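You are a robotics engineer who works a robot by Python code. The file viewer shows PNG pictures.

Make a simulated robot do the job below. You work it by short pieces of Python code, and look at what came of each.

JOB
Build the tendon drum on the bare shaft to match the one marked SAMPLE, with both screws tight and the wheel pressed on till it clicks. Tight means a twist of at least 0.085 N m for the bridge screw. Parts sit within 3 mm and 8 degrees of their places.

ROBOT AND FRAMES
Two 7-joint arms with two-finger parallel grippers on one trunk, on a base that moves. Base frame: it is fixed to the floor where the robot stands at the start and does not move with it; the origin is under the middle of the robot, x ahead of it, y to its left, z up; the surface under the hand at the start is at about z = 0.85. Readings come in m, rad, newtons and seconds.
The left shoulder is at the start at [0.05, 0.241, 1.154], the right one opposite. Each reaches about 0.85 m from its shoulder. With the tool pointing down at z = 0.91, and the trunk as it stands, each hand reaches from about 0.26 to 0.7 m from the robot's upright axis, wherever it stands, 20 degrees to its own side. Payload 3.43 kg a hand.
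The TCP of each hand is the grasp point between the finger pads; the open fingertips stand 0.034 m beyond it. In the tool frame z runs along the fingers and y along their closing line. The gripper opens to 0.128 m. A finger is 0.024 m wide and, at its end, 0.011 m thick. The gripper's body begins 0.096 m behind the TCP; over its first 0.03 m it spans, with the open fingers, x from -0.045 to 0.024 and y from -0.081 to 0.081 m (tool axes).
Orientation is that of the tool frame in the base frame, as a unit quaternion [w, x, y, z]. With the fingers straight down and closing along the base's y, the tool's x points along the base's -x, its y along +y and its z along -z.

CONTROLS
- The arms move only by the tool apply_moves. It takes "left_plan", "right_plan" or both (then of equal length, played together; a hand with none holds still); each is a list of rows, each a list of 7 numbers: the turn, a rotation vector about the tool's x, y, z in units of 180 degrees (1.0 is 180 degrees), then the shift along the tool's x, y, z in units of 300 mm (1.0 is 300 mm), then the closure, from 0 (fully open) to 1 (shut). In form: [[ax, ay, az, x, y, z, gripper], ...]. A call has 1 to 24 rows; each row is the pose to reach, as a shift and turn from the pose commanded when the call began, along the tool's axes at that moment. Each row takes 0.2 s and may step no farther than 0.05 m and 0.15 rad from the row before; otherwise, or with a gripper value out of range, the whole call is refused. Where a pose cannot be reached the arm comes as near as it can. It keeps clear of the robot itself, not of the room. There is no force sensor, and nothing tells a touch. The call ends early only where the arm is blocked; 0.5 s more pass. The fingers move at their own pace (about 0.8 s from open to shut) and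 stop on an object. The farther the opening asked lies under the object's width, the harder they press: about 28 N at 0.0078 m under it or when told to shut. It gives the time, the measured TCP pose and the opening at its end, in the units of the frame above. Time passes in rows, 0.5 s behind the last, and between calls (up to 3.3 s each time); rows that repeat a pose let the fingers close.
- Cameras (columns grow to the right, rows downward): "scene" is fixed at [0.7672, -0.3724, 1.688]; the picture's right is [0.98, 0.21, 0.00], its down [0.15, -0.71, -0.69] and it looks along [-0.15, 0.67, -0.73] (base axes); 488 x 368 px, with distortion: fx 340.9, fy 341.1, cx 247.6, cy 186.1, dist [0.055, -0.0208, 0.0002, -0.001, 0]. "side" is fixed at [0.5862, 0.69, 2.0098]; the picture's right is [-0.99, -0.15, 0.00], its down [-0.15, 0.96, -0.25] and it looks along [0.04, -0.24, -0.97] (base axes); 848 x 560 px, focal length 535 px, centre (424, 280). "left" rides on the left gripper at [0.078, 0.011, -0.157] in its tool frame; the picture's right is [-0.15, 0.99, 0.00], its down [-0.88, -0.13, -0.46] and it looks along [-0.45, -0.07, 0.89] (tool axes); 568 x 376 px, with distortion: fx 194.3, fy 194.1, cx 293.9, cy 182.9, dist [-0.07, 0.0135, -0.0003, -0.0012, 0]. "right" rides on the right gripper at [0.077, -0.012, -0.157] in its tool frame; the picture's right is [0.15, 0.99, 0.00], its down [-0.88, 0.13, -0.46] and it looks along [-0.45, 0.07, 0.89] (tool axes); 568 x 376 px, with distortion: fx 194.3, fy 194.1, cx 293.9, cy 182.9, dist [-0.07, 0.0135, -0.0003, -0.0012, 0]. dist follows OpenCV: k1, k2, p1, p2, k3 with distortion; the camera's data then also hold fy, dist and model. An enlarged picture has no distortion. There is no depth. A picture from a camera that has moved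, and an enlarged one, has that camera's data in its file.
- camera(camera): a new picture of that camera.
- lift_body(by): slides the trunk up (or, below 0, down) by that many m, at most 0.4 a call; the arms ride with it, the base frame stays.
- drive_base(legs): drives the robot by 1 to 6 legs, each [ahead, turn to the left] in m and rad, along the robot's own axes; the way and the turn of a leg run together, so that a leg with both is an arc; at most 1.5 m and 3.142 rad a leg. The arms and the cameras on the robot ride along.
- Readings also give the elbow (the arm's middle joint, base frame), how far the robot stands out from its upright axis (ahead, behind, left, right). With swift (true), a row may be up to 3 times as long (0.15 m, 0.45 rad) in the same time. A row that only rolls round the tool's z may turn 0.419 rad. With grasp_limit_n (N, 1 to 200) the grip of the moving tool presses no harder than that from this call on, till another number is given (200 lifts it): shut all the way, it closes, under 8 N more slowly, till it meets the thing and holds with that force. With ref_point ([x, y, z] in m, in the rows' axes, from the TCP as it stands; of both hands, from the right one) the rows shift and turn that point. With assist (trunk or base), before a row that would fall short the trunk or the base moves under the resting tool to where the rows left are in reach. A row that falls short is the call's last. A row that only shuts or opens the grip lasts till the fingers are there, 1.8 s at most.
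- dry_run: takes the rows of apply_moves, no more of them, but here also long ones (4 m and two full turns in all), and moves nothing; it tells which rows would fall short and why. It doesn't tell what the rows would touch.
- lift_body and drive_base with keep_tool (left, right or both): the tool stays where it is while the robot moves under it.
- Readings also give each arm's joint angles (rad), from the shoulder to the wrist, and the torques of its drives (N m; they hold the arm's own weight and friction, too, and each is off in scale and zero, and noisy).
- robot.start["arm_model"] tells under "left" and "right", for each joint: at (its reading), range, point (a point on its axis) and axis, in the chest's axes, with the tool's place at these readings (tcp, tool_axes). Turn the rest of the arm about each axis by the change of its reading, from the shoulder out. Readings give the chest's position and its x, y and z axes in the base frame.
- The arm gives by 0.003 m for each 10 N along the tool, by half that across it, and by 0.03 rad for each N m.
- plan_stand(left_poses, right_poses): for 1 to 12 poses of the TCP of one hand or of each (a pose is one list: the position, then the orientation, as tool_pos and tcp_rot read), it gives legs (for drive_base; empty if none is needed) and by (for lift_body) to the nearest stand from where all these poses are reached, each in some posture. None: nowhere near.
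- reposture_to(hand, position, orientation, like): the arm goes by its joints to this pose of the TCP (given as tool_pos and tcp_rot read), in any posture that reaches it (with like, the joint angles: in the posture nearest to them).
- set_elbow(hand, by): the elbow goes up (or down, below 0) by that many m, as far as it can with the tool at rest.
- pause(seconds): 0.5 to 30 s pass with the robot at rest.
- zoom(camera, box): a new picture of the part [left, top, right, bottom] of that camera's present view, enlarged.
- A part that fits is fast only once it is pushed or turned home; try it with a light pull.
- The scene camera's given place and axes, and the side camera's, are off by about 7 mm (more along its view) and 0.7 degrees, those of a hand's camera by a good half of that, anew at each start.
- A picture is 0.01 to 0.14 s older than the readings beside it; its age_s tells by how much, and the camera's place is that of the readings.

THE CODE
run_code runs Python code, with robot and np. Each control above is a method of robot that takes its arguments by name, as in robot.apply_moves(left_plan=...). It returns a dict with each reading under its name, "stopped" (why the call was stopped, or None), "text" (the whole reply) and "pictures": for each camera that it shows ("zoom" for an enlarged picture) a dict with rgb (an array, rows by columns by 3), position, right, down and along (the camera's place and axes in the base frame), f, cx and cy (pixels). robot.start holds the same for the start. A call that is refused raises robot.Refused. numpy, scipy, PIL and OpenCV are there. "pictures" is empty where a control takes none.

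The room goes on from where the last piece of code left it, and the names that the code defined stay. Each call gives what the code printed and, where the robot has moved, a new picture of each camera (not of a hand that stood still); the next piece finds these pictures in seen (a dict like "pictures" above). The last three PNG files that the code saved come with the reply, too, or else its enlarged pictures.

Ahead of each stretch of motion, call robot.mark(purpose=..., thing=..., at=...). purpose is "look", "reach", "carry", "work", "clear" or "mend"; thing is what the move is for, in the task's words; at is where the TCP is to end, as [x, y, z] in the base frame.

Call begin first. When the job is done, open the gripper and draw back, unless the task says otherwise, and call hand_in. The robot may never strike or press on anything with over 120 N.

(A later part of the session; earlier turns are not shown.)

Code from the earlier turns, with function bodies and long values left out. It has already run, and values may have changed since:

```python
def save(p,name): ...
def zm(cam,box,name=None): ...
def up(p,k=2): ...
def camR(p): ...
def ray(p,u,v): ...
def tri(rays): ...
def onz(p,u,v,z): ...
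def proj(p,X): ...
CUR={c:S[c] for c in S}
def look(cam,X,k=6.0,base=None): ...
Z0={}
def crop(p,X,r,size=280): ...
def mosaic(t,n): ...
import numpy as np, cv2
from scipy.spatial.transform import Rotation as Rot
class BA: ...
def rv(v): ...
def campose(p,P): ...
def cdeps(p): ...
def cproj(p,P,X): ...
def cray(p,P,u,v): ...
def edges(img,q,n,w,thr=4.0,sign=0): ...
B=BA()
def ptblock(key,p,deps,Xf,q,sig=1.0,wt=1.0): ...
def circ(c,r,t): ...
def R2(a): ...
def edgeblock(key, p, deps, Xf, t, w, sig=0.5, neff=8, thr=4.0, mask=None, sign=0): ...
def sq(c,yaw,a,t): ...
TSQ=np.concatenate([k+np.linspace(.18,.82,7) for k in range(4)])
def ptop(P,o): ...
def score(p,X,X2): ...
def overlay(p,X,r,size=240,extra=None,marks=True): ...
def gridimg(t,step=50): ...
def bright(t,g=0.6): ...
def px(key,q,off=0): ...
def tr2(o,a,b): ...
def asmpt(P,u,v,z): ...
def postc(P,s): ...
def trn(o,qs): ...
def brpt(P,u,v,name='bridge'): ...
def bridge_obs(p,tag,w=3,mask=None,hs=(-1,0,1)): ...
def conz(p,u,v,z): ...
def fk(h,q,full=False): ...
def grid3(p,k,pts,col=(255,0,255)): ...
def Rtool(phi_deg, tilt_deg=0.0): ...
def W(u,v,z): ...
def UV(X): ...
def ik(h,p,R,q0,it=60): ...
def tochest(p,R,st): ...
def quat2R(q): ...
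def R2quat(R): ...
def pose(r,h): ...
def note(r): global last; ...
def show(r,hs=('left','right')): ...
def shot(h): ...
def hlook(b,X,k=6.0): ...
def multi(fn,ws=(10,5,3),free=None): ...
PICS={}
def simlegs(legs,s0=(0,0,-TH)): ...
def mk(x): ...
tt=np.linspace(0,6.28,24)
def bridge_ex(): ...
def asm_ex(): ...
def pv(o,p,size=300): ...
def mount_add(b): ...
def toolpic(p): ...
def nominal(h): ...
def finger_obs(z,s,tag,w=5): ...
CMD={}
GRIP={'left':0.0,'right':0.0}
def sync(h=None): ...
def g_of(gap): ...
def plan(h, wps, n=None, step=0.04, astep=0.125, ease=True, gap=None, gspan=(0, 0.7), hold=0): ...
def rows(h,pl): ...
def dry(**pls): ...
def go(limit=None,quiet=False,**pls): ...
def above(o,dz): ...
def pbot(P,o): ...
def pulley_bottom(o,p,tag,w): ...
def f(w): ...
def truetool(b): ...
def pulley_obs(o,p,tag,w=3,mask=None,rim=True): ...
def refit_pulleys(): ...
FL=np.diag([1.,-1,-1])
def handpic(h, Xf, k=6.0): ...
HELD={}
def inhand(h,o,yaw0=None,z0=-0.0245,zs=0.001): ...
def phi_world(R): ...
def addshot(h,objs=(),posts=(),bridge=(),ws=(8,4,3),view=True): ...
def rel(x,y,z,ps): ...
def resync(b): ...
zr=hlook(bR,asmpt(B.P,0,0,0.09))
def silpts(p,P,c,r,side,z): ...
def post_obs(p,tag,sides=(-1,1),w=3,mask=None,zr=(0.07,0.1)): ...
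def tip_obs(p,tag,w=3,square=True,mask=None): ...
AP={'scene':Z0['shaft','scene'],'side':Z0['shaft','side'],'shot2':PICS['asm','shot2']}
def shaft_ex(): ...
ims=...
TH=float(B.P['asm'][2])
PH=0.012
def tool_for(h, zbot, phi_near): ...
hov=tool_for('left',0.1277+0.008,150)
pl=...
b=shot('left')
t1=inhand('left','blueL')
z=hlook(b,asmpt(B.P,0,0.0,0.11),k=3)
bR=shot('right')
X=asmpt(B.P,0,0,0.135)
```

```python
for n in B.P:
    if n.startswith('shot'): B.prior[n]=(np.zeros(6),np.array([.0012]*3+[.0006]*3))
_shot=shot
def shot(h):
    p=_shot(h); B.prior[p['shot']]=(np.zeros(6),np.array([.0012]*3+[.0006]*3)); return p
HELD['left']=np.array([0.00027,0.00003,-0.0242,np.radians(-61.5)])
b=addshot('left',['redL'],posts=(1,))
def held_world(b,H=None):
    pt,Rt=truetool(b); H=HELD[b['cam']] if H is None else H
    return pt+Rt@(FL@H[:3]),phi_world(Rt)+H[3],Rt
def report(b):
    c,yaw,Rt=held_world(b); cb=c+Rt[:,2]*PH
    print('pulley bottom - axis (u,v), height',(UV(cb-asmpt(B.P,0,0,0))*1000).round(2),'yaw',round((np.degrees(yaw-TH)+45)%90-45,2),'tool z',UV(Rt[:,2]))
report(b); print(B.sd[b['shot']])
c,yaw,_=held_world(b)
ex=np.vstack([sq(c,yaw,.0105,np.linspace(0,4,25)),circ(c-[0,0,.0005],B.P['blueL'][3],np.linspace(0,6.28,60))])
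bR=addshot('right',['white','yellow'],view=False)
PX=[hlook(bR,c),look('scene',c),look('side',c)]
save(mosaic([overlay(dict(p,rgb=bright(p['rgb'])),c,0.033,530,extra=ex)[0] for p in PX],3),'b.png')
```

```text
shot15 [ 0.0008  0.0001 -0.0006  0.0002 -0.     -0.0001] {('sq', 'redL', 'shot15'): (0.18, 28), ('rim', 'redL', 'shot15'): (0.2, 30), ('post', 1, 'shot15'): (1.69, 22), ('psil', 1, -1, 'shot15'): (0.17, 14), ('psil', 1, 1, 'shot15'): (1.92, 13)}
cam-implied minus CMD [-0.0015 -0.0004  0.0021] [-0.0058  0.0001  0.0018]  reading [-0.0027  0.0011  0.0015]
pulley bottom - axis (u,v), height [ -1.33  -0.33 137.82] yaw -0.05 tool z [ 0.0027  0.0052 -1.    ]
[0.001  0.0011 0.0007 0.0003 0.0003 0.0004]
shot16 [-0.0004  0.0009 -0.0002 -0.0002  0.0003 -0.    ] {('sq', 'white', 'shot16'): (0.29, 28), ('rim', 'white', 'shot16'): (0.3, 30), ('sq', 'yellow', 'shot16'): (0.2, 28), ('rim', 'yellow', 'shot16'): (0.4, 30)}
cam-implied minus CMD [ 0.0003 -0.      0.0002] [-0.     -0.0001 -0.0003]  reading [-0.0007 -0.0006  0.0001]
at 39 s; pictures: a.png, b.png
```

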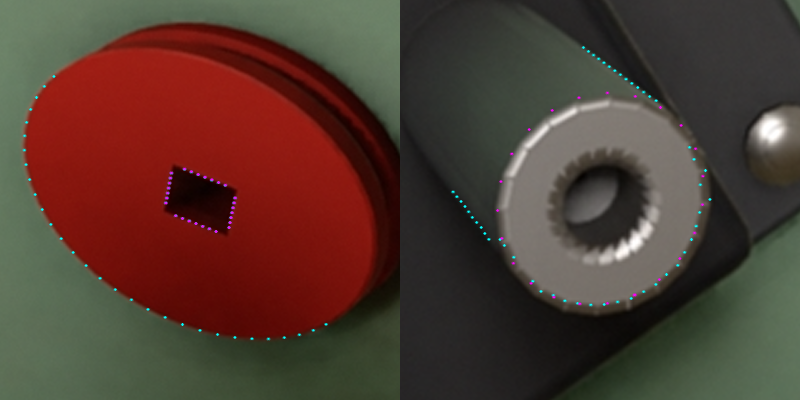

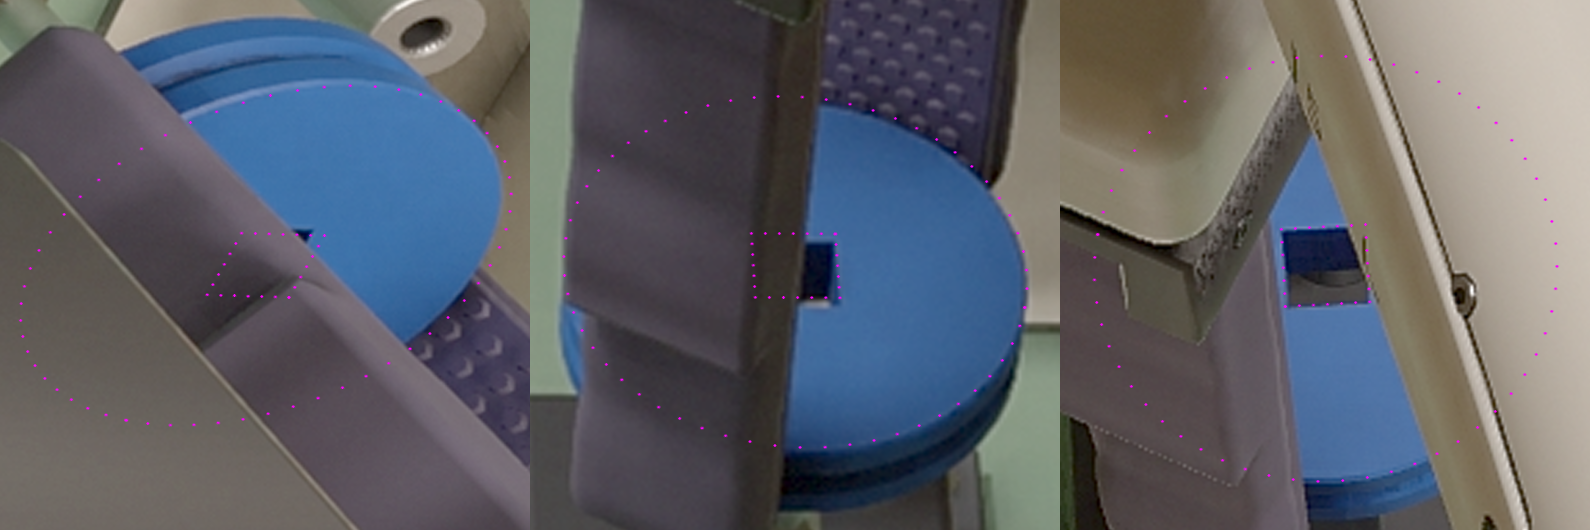

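```python
B.add('ptop',[0.0074,0.0038],[.0002,.0004])
def post_obs(p,tag,sides=(-1,1),w=3,mask=None,zr=(0.075,0.099)):
    oc,_=campose(p,B.P)
    for s in sides:
        c=postc(B.P,s); a=np.arctan2(c[1]-oc[1],c[0]-oc[0]); scale=p['f']/np.linalg.norm(c-oc)/1000
        if scale>3.6:
            edgeblock(('post',s,tag),p,['asm','post','zt','ptop'],lambda P,t,s=s:circ(postc(P,s),P['ptop'][0],t),a+np.linspace(-1.9,1.9,28),w,mask=mask,sig=0.8)
        else:
            edgeblock(('post',s,tag),p,['asm','post','zt'],lambda P,t,s=s:circ(postc(P,s)-[0,0,0.0004],P['post'][2]-0.0002,t),a+np.linspace(-1.5,1.5,24),w,mask=mask,sig=1.0,neff=4)
        if zr:
          for e in(-1,1):
            edgeblock(('psil',s,e,tag),p,['asm','post','zt'],lambda P,t,s=s,e=e:silpts(p,P,postc(P,s),P['post'][2],e,P['zt'][0]+t),np.linspace(*zr,14),w,mask=mask,sig=0.9,neff=3)
HUE={'blueL':(100,118),'redS':(-8,8),'yellow':(17,31),'green':(55,80),'orange':(6,20)}
def colmask(p,o):
    hsv=cv2.cvtColor(cv2.GaussianBlur(p['rgb'],(0,0),0.7),cv2.COLOR_RGB2HSV).astype(int); h=hsv[...,0]
    if o=='white': return (hsv[...,1]<70)&(hsv[...,2]>110)
    if o=='redS': h=np.where(h>90,h-180,h)
    return (h>=HUE[o][0])&(h<=HUE[o][1])&(hsv[...,1]>(120 if o!='green' else 130))&(hsv[...,2]>35)
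def air_obs(n,o,p,tag,w):
    m=colmask(p,o); rad=B.P[o][3]; c=cproj(p,B.P,B.P[n][:3])[0]; H_,W_=m.shape
    def at(q): 
        q=np.round(q).astype(int); return m[np.clip(q[:,1],0,H_-1),np.clip(q[:,0],0,W_-1)]
    def mk(sg):
        def f(q):
            d=(q-c)/np.linalg.norm(q-c,axis=1)[:,None]; t=np.c_[-d[:,1],d[:,0]]
            return at(q+sg*d*(w+1)+2*t)&at(q+sg*d*(w+1)-2*t)&at(q+sg*d*(w+3))
        return f
    oc,_=campose(p,B.P); a=np.arctan2(B.P[n][1]-oc[1],B.P[n][0]-oc[0])
    edgeblock(('asq',n,tag),p,[n,'hole'],lambda P,t:sq(P[n][:3],P[n][3],P['hole'][0],t),TSQ,w,mask=mk(1))
    edgeblock(('arim',n,tag),p,[n,'ch'],lambda P,t:circ(P[n][:3]-[0,0,P['ch'][0]],rad,t),a+np.linspace(-1.4,1.4,40),w,mask=mk(-1),sig=0.9)
NAIR=[0]
def air(o,b,others,view=True,ws=(6,4,2.5,2.5)):
    c,yaw,Rt=held_world(b); NAIR[0]+=1; n='air%d'%NAIR[0]; B.add(n,[*c,yaw],[.003,.003,.003,.05])
    ps={b['shot']:hlook(b,c,k=6 if B.P[o][3]<0.022 else 4.6)}
    for q in others:
        if isinstance(q,str): ps[q]=look(q,c)
        else: ps[q['shot']]=hlook(q,c)
    for i,w in enumerate(ws):
        for tag,p in ps.items(): air_obs(n,o,p,tag,w)
        B.solve(3,free=[n,b['shot']] if i<2 else None)
    pt,Rt=truetool(b); H=np.r_[FL@Rt.T@(B.P[n][:3]-pt),B.P[n][3]-phi_world(Rt)]; HELD[b['cam']]=H
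    print('held',(H[:3]*1000).round(2),np.degrees(H[3]).round(2),'sd',B.sd[n],B.rms(lambda k:k[1]==n)); report(b)
    c=B.P[n][:3]; ex=np.vstack([sq(c,B.P[n][3],.0105,np.linspace(0,4,5))])
    if view: save(mosaic([overlay(dict(p,rgb=bright(p['rgb'])),c,0.033,400,extra=ex)[0] for p in ps.values()],4),'b.png')
    return n
for it in range(2):
    for tag,p in AP.items(): post_obs(p,tag,w=2.5)
    for s in(-1,1): post_obs(PICS['post%d'%s,'shot10'],'shot10',sides=(s,),w=2.5)
    post_obs(PICS['post1',b['shot']],b['shot'],sides=(1,),w=4)
    B.solve(3)
n=air('blueL',b,[bR,'scene','side'])
for k in ['zt','asm','post','ptop','cam_left',b['shot']]: print(k,B.P[k],B.sd[k])
tipex=circ(asmpt(B.P,0,0,B.P['tip'][0]),.0025,np.linspace(0,6.28,40))
z=hlook(b,asmpt(B.P,0,0,0.128))
save(np.hstack([overlay(PICS['post1',b['shot']],postc(B.P,1),.012,500,extra=circ(postc(B.P,1),.0038,tt))[0],overlay(dict(z,rgb=bright(z['rgb'],.4)),asmpt(B.P,0,0,0.128),.012,500,extra=np.vstack([tipex,circ(asmpt(B.P,0,0,B.P['tip'][0]-.0015),.004,tt)]))[0]]),'a.png')
```

```text
held [  0.01   0.02 -24.54] -61.09 sd [0.0003 0.0002 0.0008 0.0137] {('asq', 'air1', 'shot15'): (0.23, 28), ('arim', 'air1', 'shot15'): (0.5, 34), ('asq', 'air1', 'shot16'): (0.66, 4), ('arim', 'air1', 'shot16'): (0.44, 17), ('asq', 'air1', 'scene'): (0.92, 12), ('arim', 'air1', 'scene'): (0.25, 19), ('asq', 'air1', 'side'): (0.21, 12)}
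pulley bottom - axis (u,v), height [ -1.36  -0.38 136.91] yaw 0.38 tool z [ 0.0032  0.0043 -1.    ]
zt [0.8486] [0.0009]
asm [0.7189 0.2217 0.2149] [0.0003 0.0002 0.0011]
post [0.104  0.058  0.0079] [0.0003 0.0001 0.    ]
ptop [0.0074 0.0038] [0.0001 0.0004]
cam_left [-0.     -0.0018  0.005   0.0036  0.001   0.0081] [0.001  0.0009 0.0008 0.0002 0.0004 0.0008]
shot15 [ 0.0001 -0.0006 -0.0002  0.     -0.0001 -0.0006] [0.0009 0.0011 0.0007 0.0003 0.0003 0.0003]
at 39 s; pictures: b.png, a.png
```

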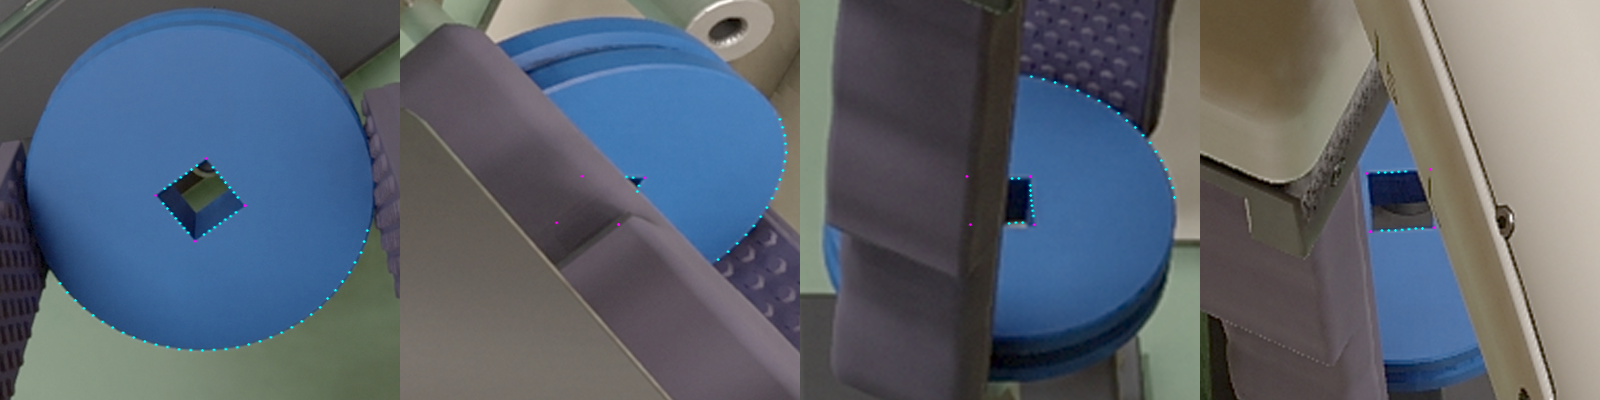

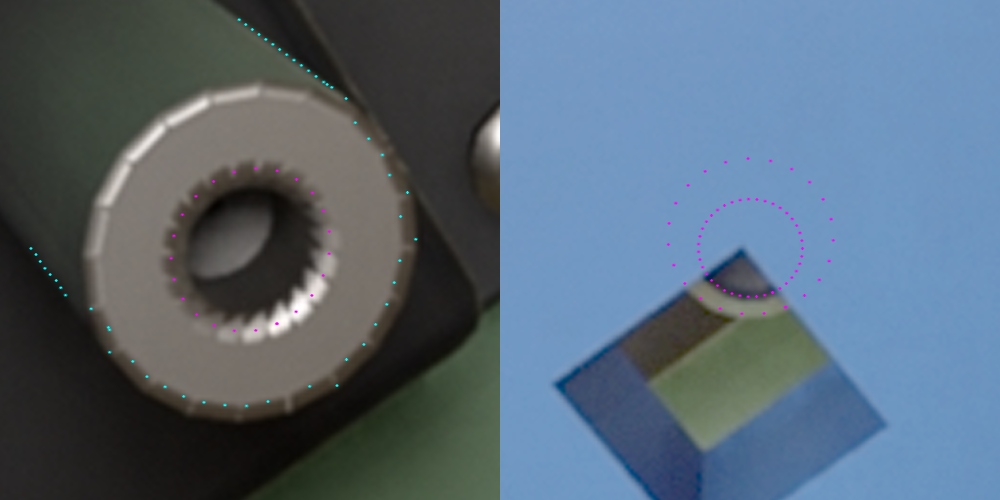

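```python
def resync(b): CMD[b['cam']]=truetool(b)
resync(b); HELD['left'][3]=np.radians(-61.35)
w1=tool_for('left',0.1305,150); w2=tool_for('left',0.1045,150)
pl=plan('left',[w1,w2],n=6)
pl=[(*tool_for('left',z,150),1.0) for z in(0.134,0.1305,0.125,0.117,0.109,0.1045)]
r=go(left=pl)
b=addshot('left',['redL'],posts=(1,),ws=(8,5,4))
n=air('blueL',b,[bR,'scene','side'])
```

```text
t 40.3 stopped None
left uvz [0.7506 0.0628 0.9871] phi 151.38 zaxis [ 0.0035 -0.0077 -1.    ] gap 0.0569 
   q [1.756, 0.298, -1.632, 1.316, 1.744, -1.6, 0.794] tau [14.96, 2.09, 5.67, -0.36, -0.03, 0.02, -0.04]
   err [ 0.0009 -0.0007 -0.0026] [ 0.0051 -0.0068 -0.0005]
shot17 [-0.0007  0.0001 -0.0003  0.     -0.0007  0.0003] {('sq', 'redL', 'shot17'): (0.19, 28), ('rim', 'redL', 'shot17'): (0.14, 30), ('post', 1, 'shot17'): (2.28, 25), ('psil', 1, -1, 'shot17'): (0.18, 14), ('psil', 1, 1, 'shot17'): (0.86, 11)}
cam-implied minus CMD [ 0.0009  0.0009 -0.0018] [ 0.0044 -0.0047 -0.0027]  reading [ 0.0009 -0.0007 -0.0026]
held [ -0.05   0.04 -24.79] -61.86 sd [0.0003 0.0002 0.0008 0.0144] {('asq', 'air2', 'shot17'): (0.54, 19), ('arim', 'air2', 'shot17'): (0.68, 34), ('asq', 'air2', 'shot16'): (0.48, 4), ('arim', 'air2', 'shot16'): (0.7, 16), ('asq', 'air2', 'scene'): (2.14, 10), ('arim', 'air2', 'scene'): (0.28, 19), ('asq', 'air2', 'side'): (0.22, 6)}
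pulley bottom - axis (u,v), height [  0.91   0.52 102.21] yaw -0.34 tool z [ 0.0019 -0.0066 -1.    ]
at 40 s; pictures: scene, left, side, a.png, b.png
```

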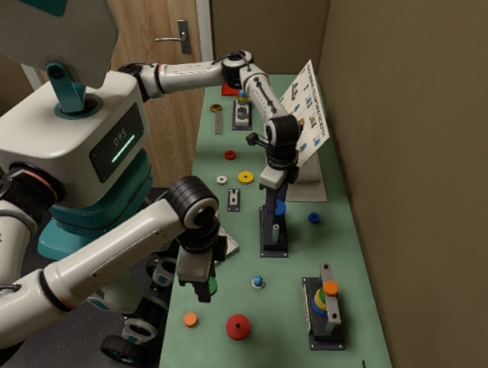

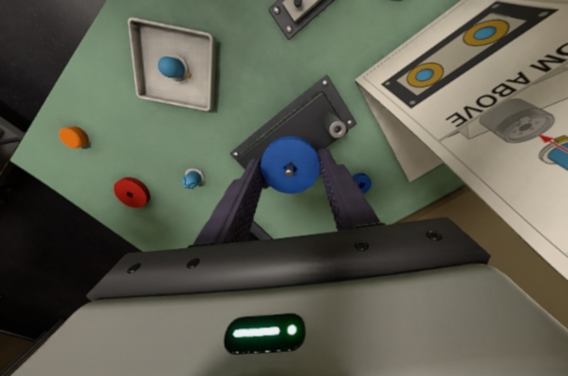

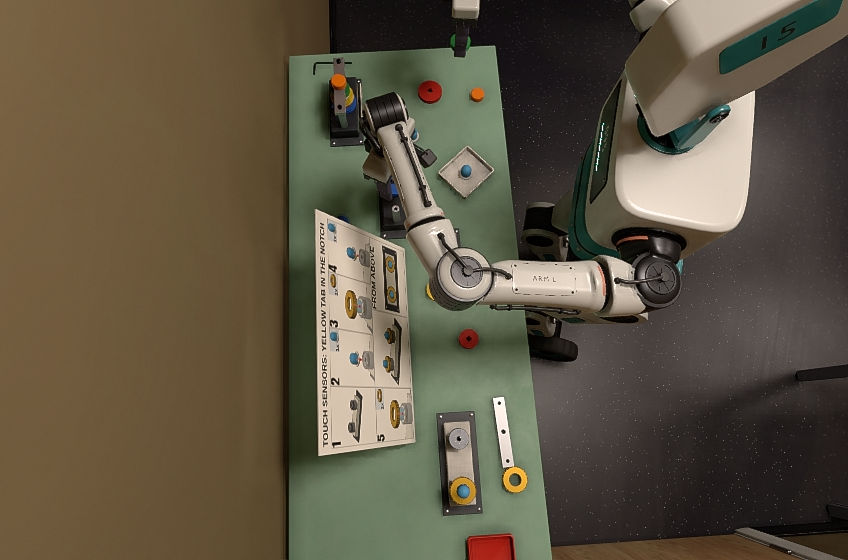

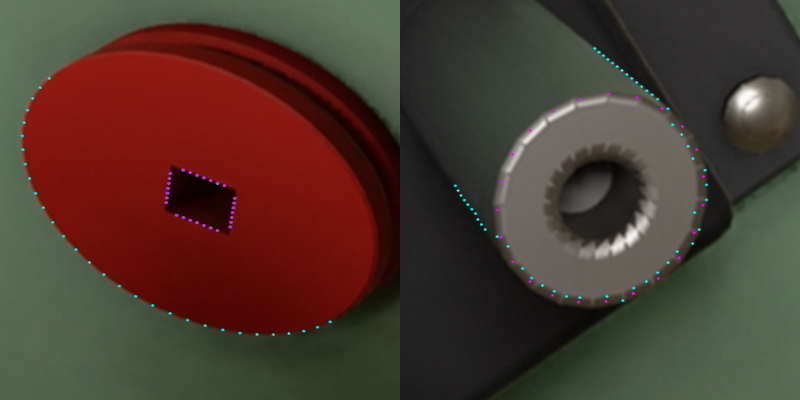

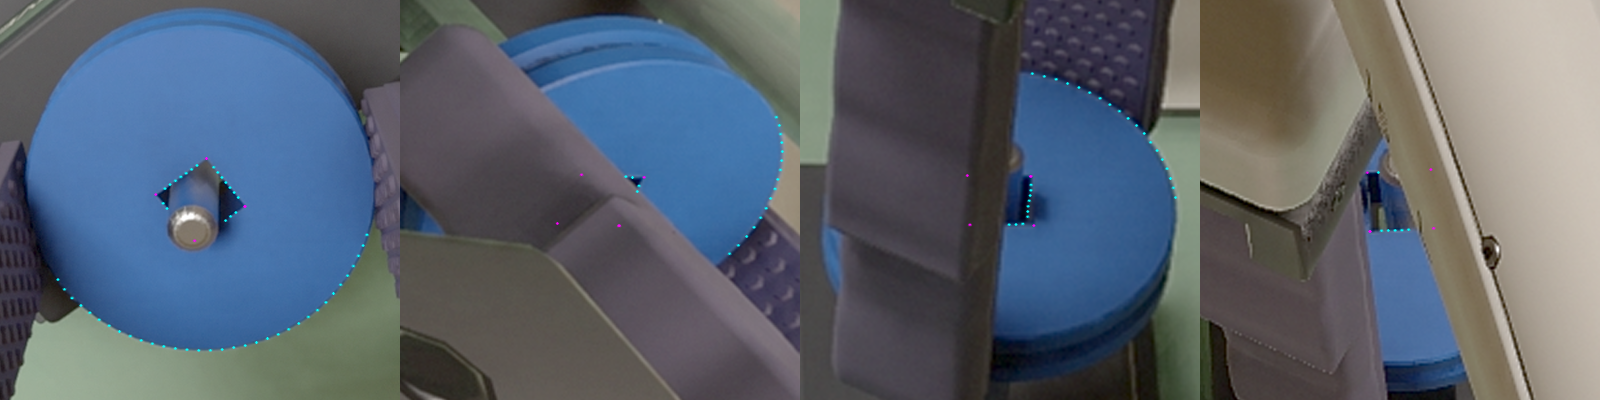

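```python
resync(b); HELD['left'][3]=np.radians(-61.45)
pl=[(*tool_for('left',z,150),1.0) for z in(0.1025,0.1015,0.0995,0.0975,0.094,0.089,0.084)]
r=go(left=pl)
b=addshot('left',['redL'],posts=(1,),ws=(8,5,4),view=False)
n=air('blueL',b,[bR,'scene','side'])
```

```text
t 42.0 stopped None
left uvz [0.7501 0.0623 0.9709] phi 151.38 zaxis [-0.0075  0.0028 -1.    ] gap 0.0569 
   q [1.724, 0.291, -1.642, 1.311, 1.726, -1.587, 0.794] tau [14.92, 2.39, 5.54, -0.32, -0.14, -0.03, -0.01]
   err [ 0.0004 -0.0013  0.0015] [0.0011 0.0079 0.0013]
shot18 [-0.0001 -0.     -0.0006 -0.0002 -0.0004 -0.0005] {('sq', 'redL', 'shot18'): (0.15, 28), ('rim', 'redL', 'shot18'): (0.19, 30), ('post', 1, 'shot18'): (2.65, 23), ('psil', 1, -1, 'shot18'): (0.38, 14), ('psil', 1, 1, 'shot18'): (1.24, 13)}
cam-implied minus CMD [0.0006 0.0003 0.0007] [ 0.0013  0.0069 -0.0001]  reading [ 0.0004 -0.0013  0.0015]
held [ -0.     0.   -24.71] -61.58 sd [0.0003 0.0002 0.0008 0.0159] {('asq', 'air3', 'shot18'): (1.53, 19), ('arim', 'air3', 'shot18'): (0.55, 35), ('asq', 'air3', 'shot16'): (3.04, 3), ('arim', 'air3', 'shot16'): (0.41, 18), ('asq', 'air3', 'scene'): (0.47, 4), ('arim', 'air3', 'scene'): (0.45, 18), ('asq', 'air3', 'side'): (0.24, 4)}
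pulley bottom - axis (u,v), height [ 0.25  0.38 85.03] yaw -0.12 tool z [-0.0065  0.0027 -1.    ]
at 42 s; pictures: scene, left, side, b.png
```

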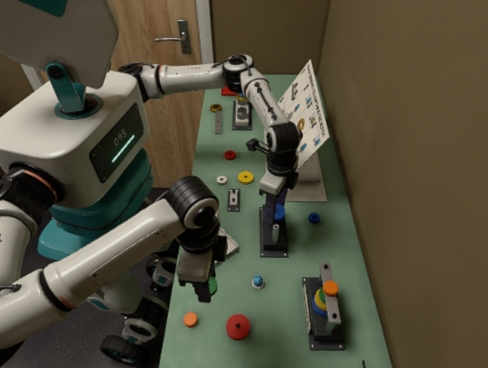

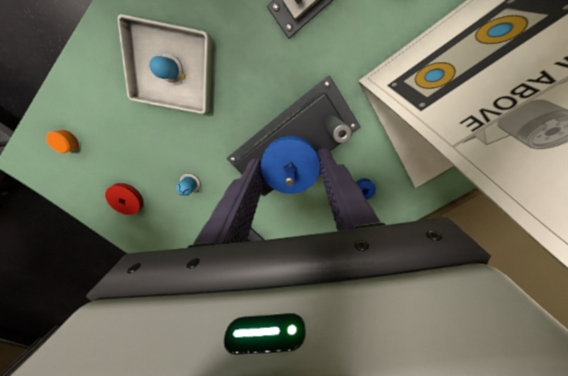

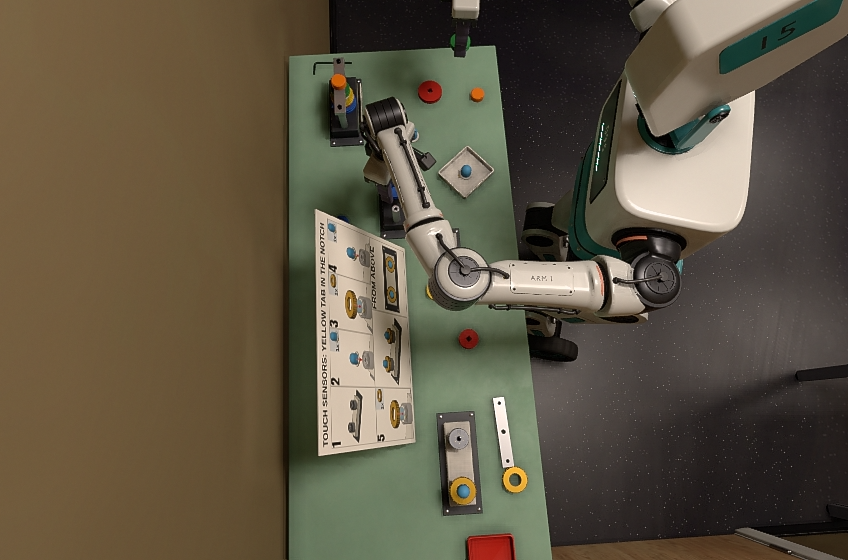

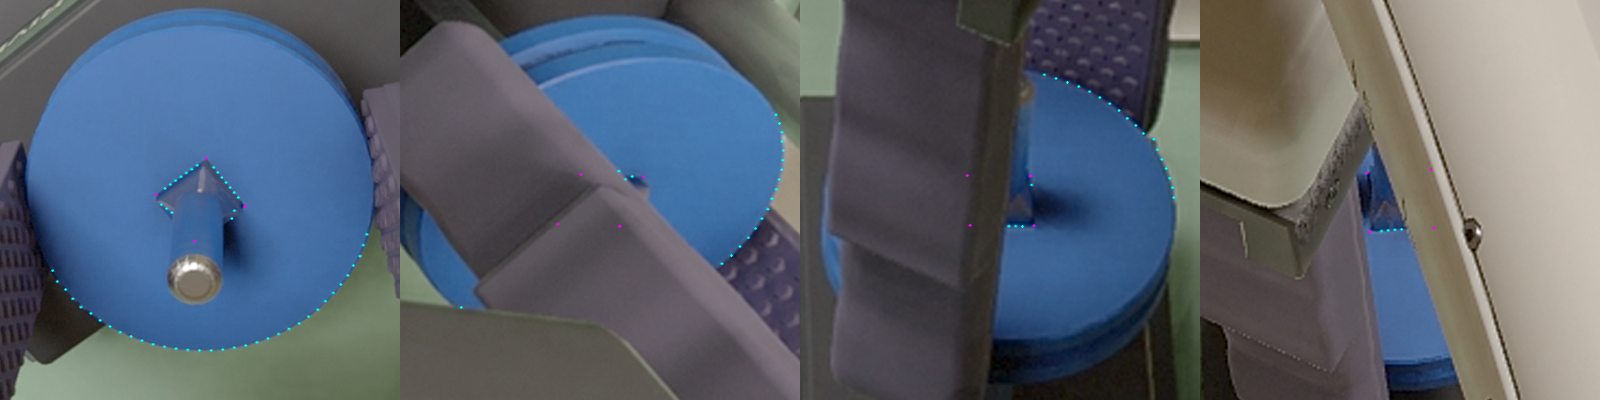

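```python
for k in [k for k in B.blocks if k[1] in('air2','air3') and k[0]=='asq']: B.blocks.pop(k)
pl=[(*tool_for('left',z,150),1.0) for z in(0.077,0.066,0.055,0.047,0.0425,0.040)]
r=go(left=pl)
b=addshot('left',['redL'],posts=(1,),ws=(8,5,4),view=False)
report(b)
c,yaw,_=held_world(b)
ex=np.vstack([circ(asmpt(B.P,0,0,z),B.P['blueL'][3],np.linspace(0,6.28,70)) for z in(0.0405,0.0515)])
save(mosaic([overlay(dict(p,rgb=bright(p['rgb'])),c,0.04,530,extra=ex)[0] for p in[hlook(b,c,4),hlook(bR,c),look('scene',c)]],3),'b.png')
```

```text
t 43.5 stopped None
left uvz [0.7492 0.063  0.9279] phi 151.49 zaxis [-0.0056  0.0021 -1.    ] gap 0.0569 
   q [1.676, 0.293, -1.698, 1.326, 1.696, -1.506, 0.801] tau [15.14, 2.15, 5.91, -0.3, -0.1, -0.04, -0.01]
   err [-0.0006 -0.0005  0.0027] [0.0008 0.0059 0.0015]
shot19 [-0.0012  0.     -0.0006 -0.0012 -0.001  -0.0006] {('sq', 'redL', 'shot19'): (0.23, 28), ('rim', 'redL', 'shot19'): (0.32, 30), ('post', 1, 'shot19'): (1.61, 24), ('psil', 1, -1, 'shot19'): (0.55, 14), ('psil', 1, 1, 'shot19'): (0.75, 14)}
cam-implied minus CMD [0.0005 0.0003 0.0018] [0.0021 0.006  0.0017]  reading [-0.0006 -0.0005  0.0027]
pulley bottom - axis (u,v), height [ 0.13  0.2  41.8 ] yaw -0.1 tool z [-0.0063  0.001  -1.    ]
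at 43 s; pictures: scene, left, side, b.png
```

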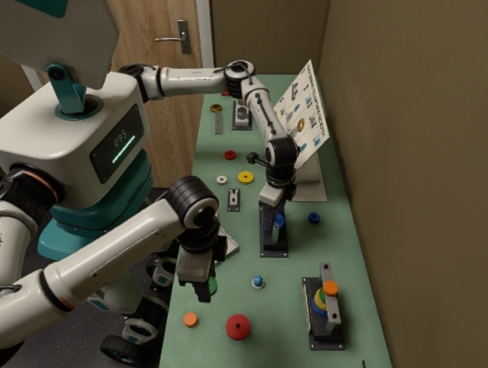

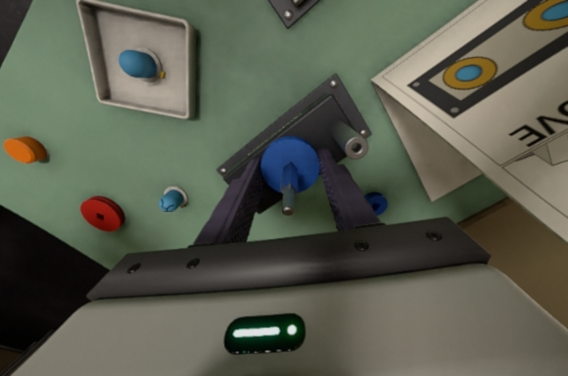

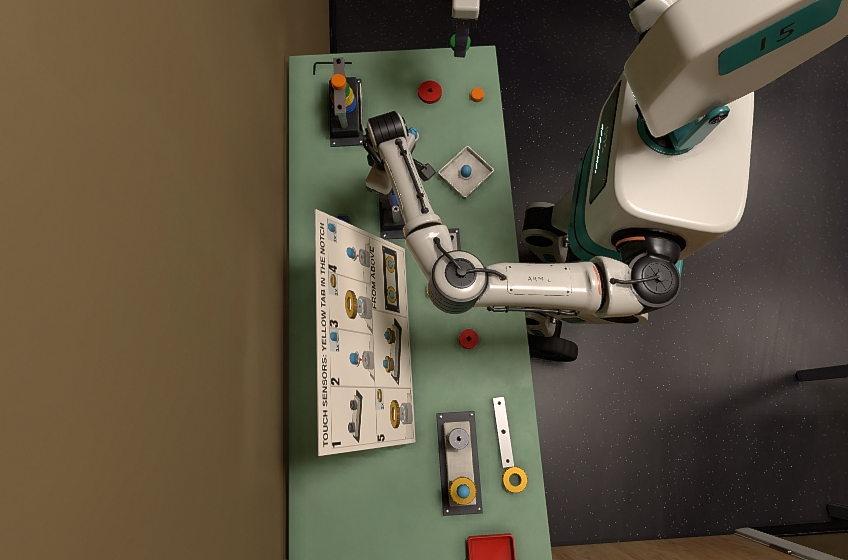

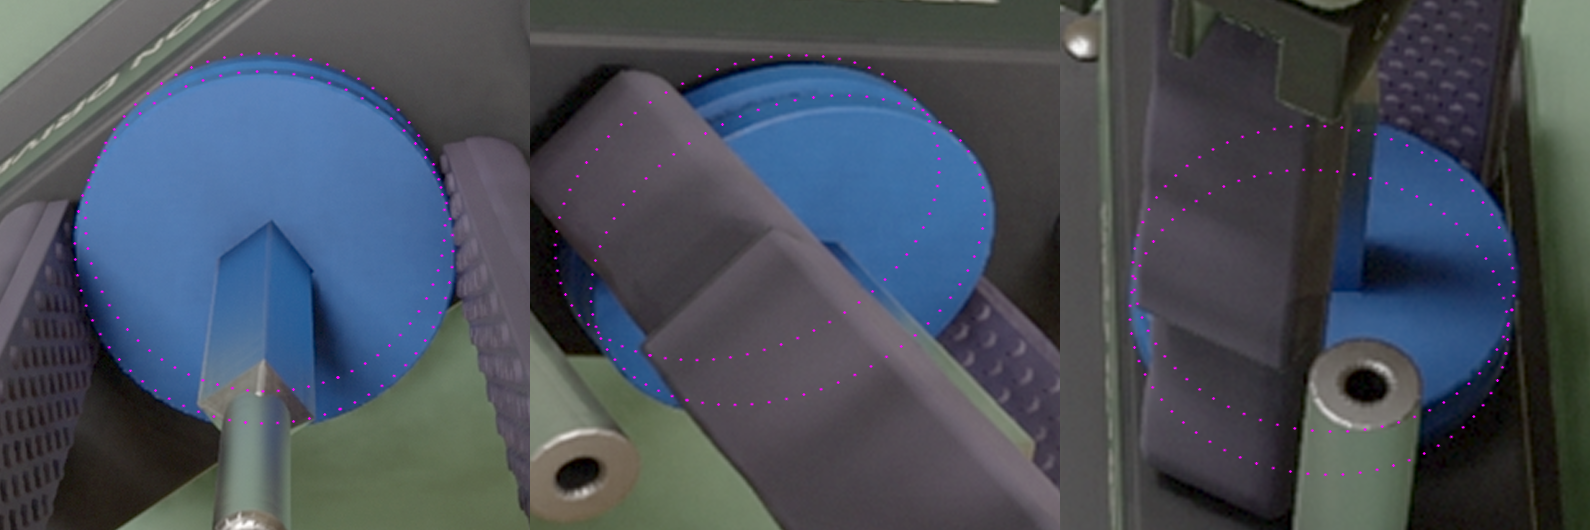

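```python
def blend(b,k=0.6):
    h=b['cam']; pt,Rt=truetool(b); p,R=CMD[h]
    CMD[h]=(p+k*(pt-p),R@rv(k*Rot.from_matrix(R.T@Rt).as_rotvec()))
def release(h,thing,dz,gap,at):
    p,R=CMD[h]; p=p-[0,0,dz]
    pl=([(p,R,1.0)] if dz else [])+[(p,R,g_of(gap))]
    robot.mark(purpose='clear',thing=thing,at=list(map(float,at)))
    return go(quiet=True,**{h:pl})
def goto_pick(h,o,phi,gap,via,name,dz=0.003):
    R0=CMD[h][1]; tgt=above(o,dz); R=Rtool(phi)
    up_=CMD[h][0].copy(); up_[2]=1.018
    ph0=np.degrees(phi_world(R0)-TH)%360
    pl=plan(h,[(up_,R0)]+[(W(*v),Rtool(ph0+(phi-ph0)*(i+1)/(len(via)+0.5))) for i,v in enumerate(via)]+[(above(o,0.045),R),(tgt,R)],gap=gap,gspan=(0.35,0.7),step=0.04)
    return pl,tgt
blend(b)
pl,tgt=goto_pick('left','redS',187,0.062,[(0.715,0.12,1.035),(0.635,0.31,1.0)],'small red pulley')
print(np.array([UV(p[0]) for p in pl]).round(3)); dry(left=pl)
```

```text
[[0.75  0.064 0.942]
 [0.75  0.064 0.974]
 [0.75  0.064 1.006]
 [0.749 0.065 1.022]
 [0.734 0.088 1.031]
 [0.716 0.118 1.035]
 [0.702 0.145 1.034]
 [0.688 0.175 1.031]
 [0.675 0.207 1.026]
 [0.662 0.238 1.02 ]
 [0.65  0.27  1.012]
 [0.639 0.299 1.004]
 [0.629 0.327 0.993]
 [0.62  0.359 0.974]
 [0.612 0.384 0.949]
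 [0.61  0.392 0.923]
 [0.61  0.392 0.898]
 [0.61  0.392 0.886]]
18 rows: every row is in reach
at 43 s; pictures: scene, side
```

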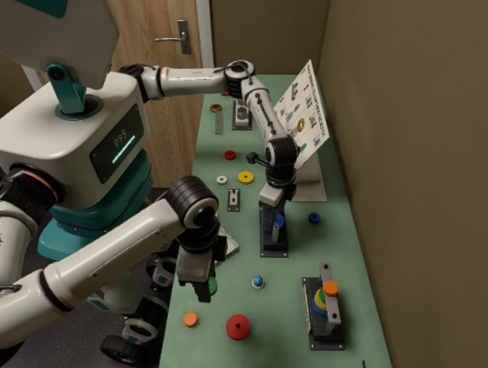

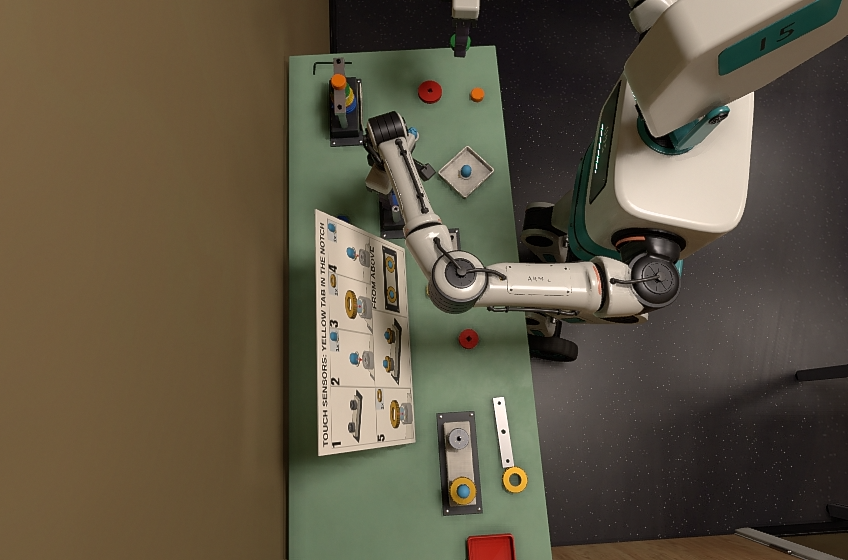

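```python
r=release('left','large blue pulley',0.0015,0.068,[*CMD['left'][0][:2],1.018])
print(r['left_finger_gap'])
pl,tgt=goto_pick('left','redS',187,0.062,[(0.715,0.12,1.035),(0.635,0.31,1.0)],'small red pulley',dz=0.0035)
robot.mark(purpose='reach',thing='small red pulley',at=tgt.tolist())
r=go(left=pl)
b=addshot('left',['redS'],ws=(14,6,3))
pt,Rt=truetool(b); print('pulley in tool',Rt.T@(ptop(B.P,'redS')-pt))
def stackview(zs,rs,name='b.png',cams=('scene','side'),extra=()):
    ex=np.vstack([circ(asmpt(B.P,0,0,z),r_,np.linspace(0,6.28,70)) for z,r_ in zip(zs,rs)]); c=asmpt(B.P,0,0,np.mean(zs))
    save(mosaic([overlay(dict(p,rgb=bright(p['rgb'])),c,0.04,530,extra=ex)[0] for p in[hlook(q,c) for q in extra]+[look(k,c) for k in cams]],3),name)
stackview([0.0405,0.0515],[.029,.029],extra=[bR])
```

```text
0.0681
t 48.4 stopped None
left uvz [0.6094 0.3945 0.8879] phi 186.7 zaxis [ 0.0021  0.0019 -1.    ] gap 0.0618 
   q [1.642, 1.543, -1.773, 2.358, 1.48, -1.477, 1.215] tau [5.1, 0.84, 4.85, 0.78, -0.03, 0.0, -0.08]
   err [-0.0003  0.0021  0.0019] [-0.0016 -0.0023  0.0052]
shot20 [ 0.     -0.     -0.      0.0002 -0.      0.    ] {('sq', 'redS', 'shot20'): (0.35, 28), ('rim', 'redS', 'shot20'): (0.17, 30)}
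cam-implied minus CMD [-0.0002  0.0012  0.0011] [0.0007 0.0009 0.0031]  reading [-0.0003  0.0021  0.0019]
pulley in tool [-0.     -0.0012  0.0269]
at 48 s; pictures: scene, left, side, a.png, b.png
```

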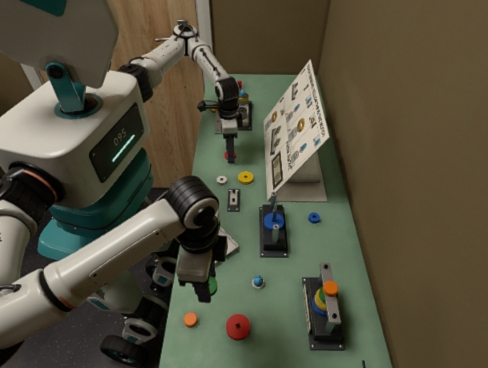

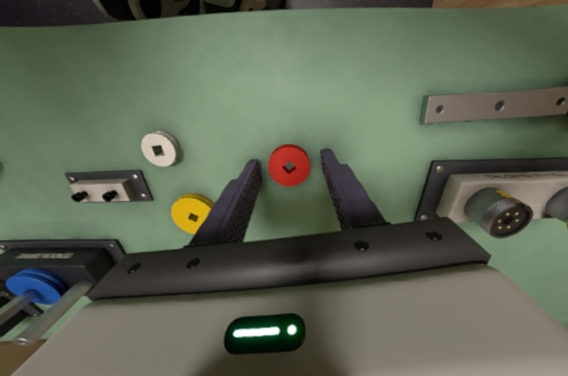

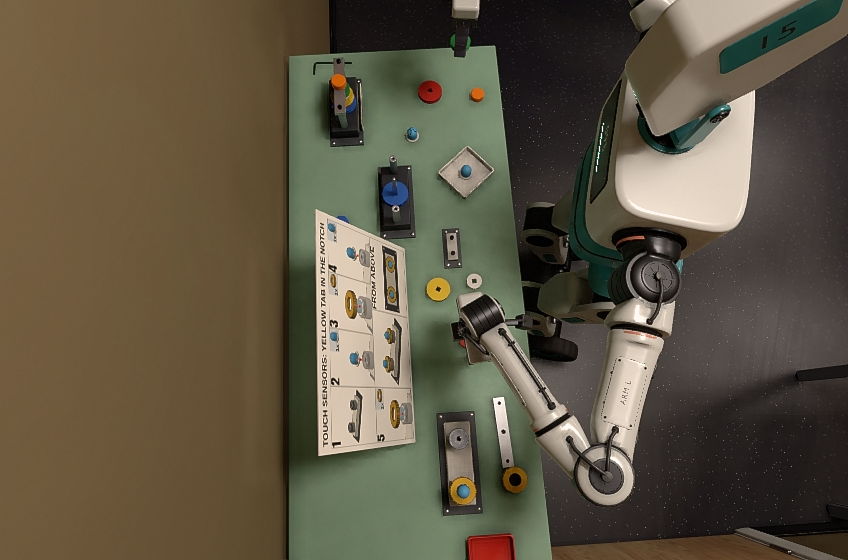

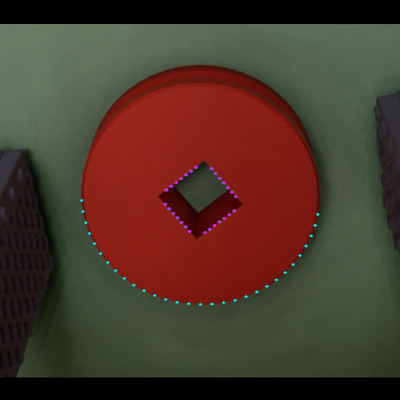

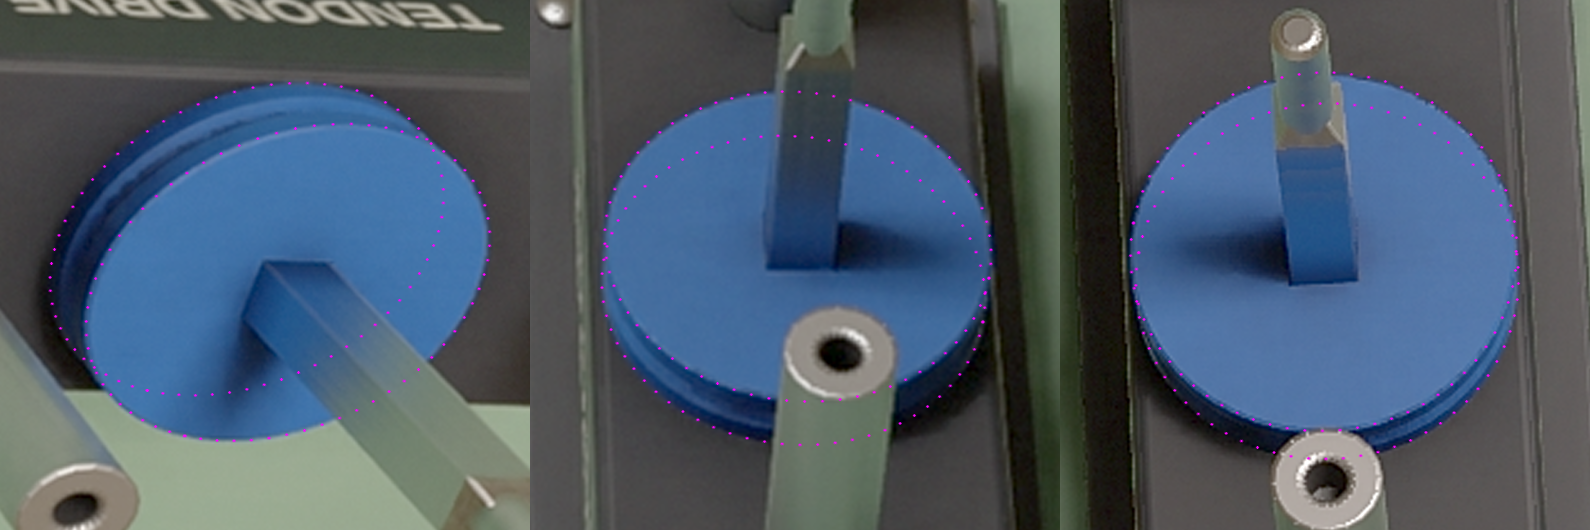

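```python
b=addshot('left',['redS','white'],bridge=(-1,0),ws=(8,4,3),view=False)
zs=hlook(b,[0.5765,0.3135,0.87]); PICS['screws',b['shot']]=zs; save(bright(up(zs,2)),'a.png')
blend(b,0.8)
tgt=above('redS',0.0022)
robot.mark(purpose='reach',thing='small red pulley',at=tgt.tolist())
r=go(left=[(tgt,Rtool(187),GRIP['left']),(tgt,Rtool(187),1.0)],limit=15)
b=shot('left')
save(inhand('left','redS',yaw0=B.P['redS'][2]-phi_world(CMD['left'][1])),'b.png')
```

```text
shot21 [ 0.0006  0.0006 -0.0001  0.0001 -0.      0.0004] {('sq', 'redS', 'shot21'): (0.43, 28), ('rim', 'redS', 'shot21'): (0.23, 30), ('sq', 'white', 'shot21'): (0.35, 28), ('rim', 'white', 'shot21'): (0.39, 30), ('bh', -1, 'shot21'): (0.68, 20), ('bh', 0, 'shot21'): (1.19, 19)}
cam-implied minus CMD [-0.0003  0.0012  0.0015] [-0.0002  0.001   0.0034]  reading [-0.0003  0.0021  0.0019]
t 49.9 stopped None
left uvz [0.6097 0.3912 0.8839] phi 187.29 zaxis [-0.0001 -0.002  -1.    ] gap 0.0412 
   q [1.634, 1.536, -1.777, 2.356, 1.471, -1.466, 1.229] tau [5.23, 0.81, 4.83, 0.88, 0.02, -0.06, -0.01]
   err [ 0.     -0.0013 -0.0007] [ 0.002   0.0003 -0.005 ]
held_redS [  0.0183   0.0474 -24.1219] 209.77 [0.0002 0.     0.0004 0.0137] {('hs', 'redS'): (0.42, 28), ('hr', 'redS'): (0.34, 30)}
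at 50 s; pictures: scene, left, side, a.png, b.png
```

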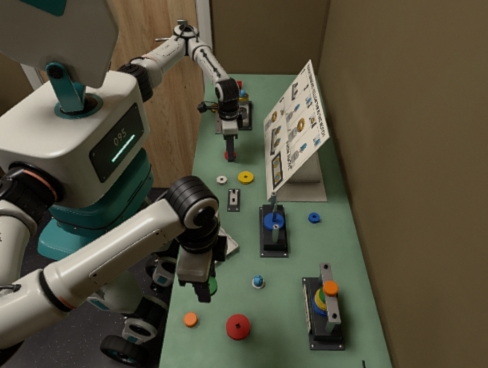

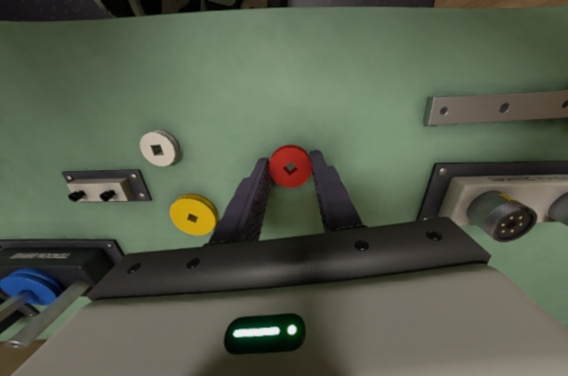

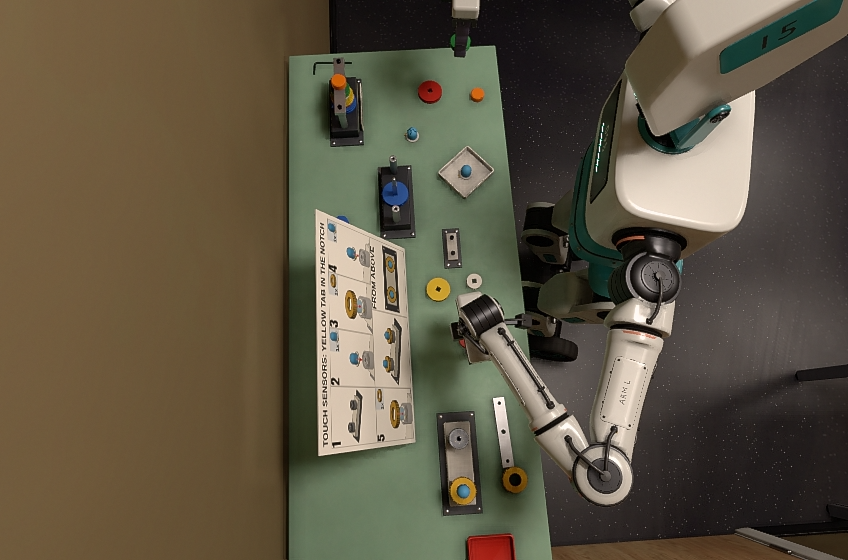

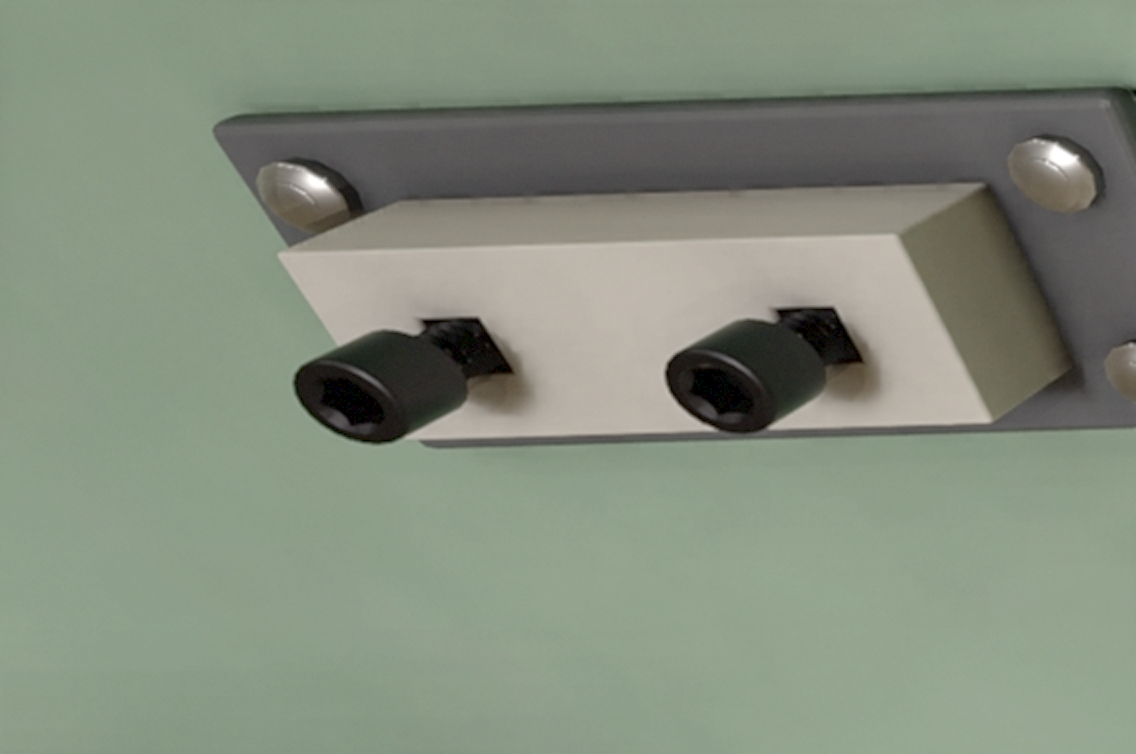

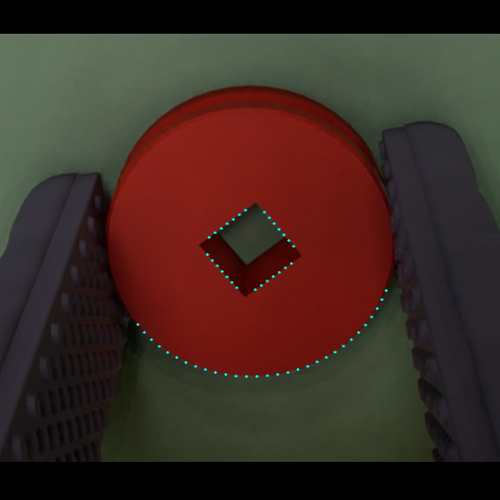

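```python
def carry(h,o,name,zseat,phi_near,via):
    hov=tool_for(h,0.1277+0.006,phi_near); R0=CMD[h][1]; ph0=np.degrees(phi_world(R0)-TH)%360; ph1=np.degrees(phi_world(hov[1])-TH)%360
    wps=[(CMD[h][0]+[0,0,0.035],R0)]+[(W(*v),Rtool(ph0+(ph1-ph0)*(i+1)/len(via))) for i,v in enumerate(via)]+[(hov[0]+[0,0,0.006],hov[1]),hov]
    pl=plan(h,wps,step=0.04); pl=pl[:-1]+[(hov[0]+[0,0,0.0012],hov[1],pl[-1][2]),pl[-1]]
    robot.mark(purpose='carry',thing=name,at=tool_for(h,zseat,phi_near)[0].tolist())
    return go(**{h:pl})
r=carry('left','redS','small red pulley',0.052,150,[(0.64,0.31,1.0),(0.715,0.13,1.033)])
b=addshot('left',['redL'],posts=(1,),ws=(8,5,4),view=False)
n=air('redS',b,[bR,'scene','side'])
```

```text
t 53.3 stopped None
left uvz [0.7501 0.0617 1.018 ] phi 150.68 zaxis [ 0.  0. -1.] gap 0.0412 
   q [1.808, 0.276, -1.62, 1.276, 1.784, -1.651, 0.768] tau [14.78, 2.27, 5.82, -0.79, -0.03, -0.08, -0.06]
   err [ 0.0001 -0.0019 -0.0002] [ 0.      0.     -0.0079]
shot23 [ 0.0005 -0.0001 -0.0003  0.0005 -0.0001 -0.    ] {('sq', 'redL', 'shot23'): (0.16, 28), ('rim', 'redL', 'shot23'): (0.15, 30), ('post', 1, 'shot23'): (1.85, 28), ('psil', 1, -1, 'shot23'): (0.16, 14), ('psil', 1, 1, 'shot23'): (1.4, 10)}
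cam-implied minus CMD [ 0.0004 -0.0011 -0.0008] [ 0.0004 -0.0018 -0.0077]  reading [ 0.0001 -0.0019 -0.0002]
held [ -0.07   0.11 -24.22] 209.68 sd [0.0003 0.0002 0.0007 0.0124] {('asq', 'air4', 'shot23'): (0.41, 28), ('arim', 'air4', 'shot23'): (0.44, 34), ('arim', 'air4', 'shot16'): (0.38, 14), ('asq', 'air4', 'scene'): (2.29, 9), ('arim', 'air4', 'scene'): (0.2, 17), ('asq', 'air4', 'side'): (0.2, 7)}
pulley bottom - axis (u,v), height [  0.18  -1.34 133.2 ] yaw 0.36 tool z [ 0.0026 -0.0005 -1.    ]
at 53 s; pictures: scene, left, side, b.png
```

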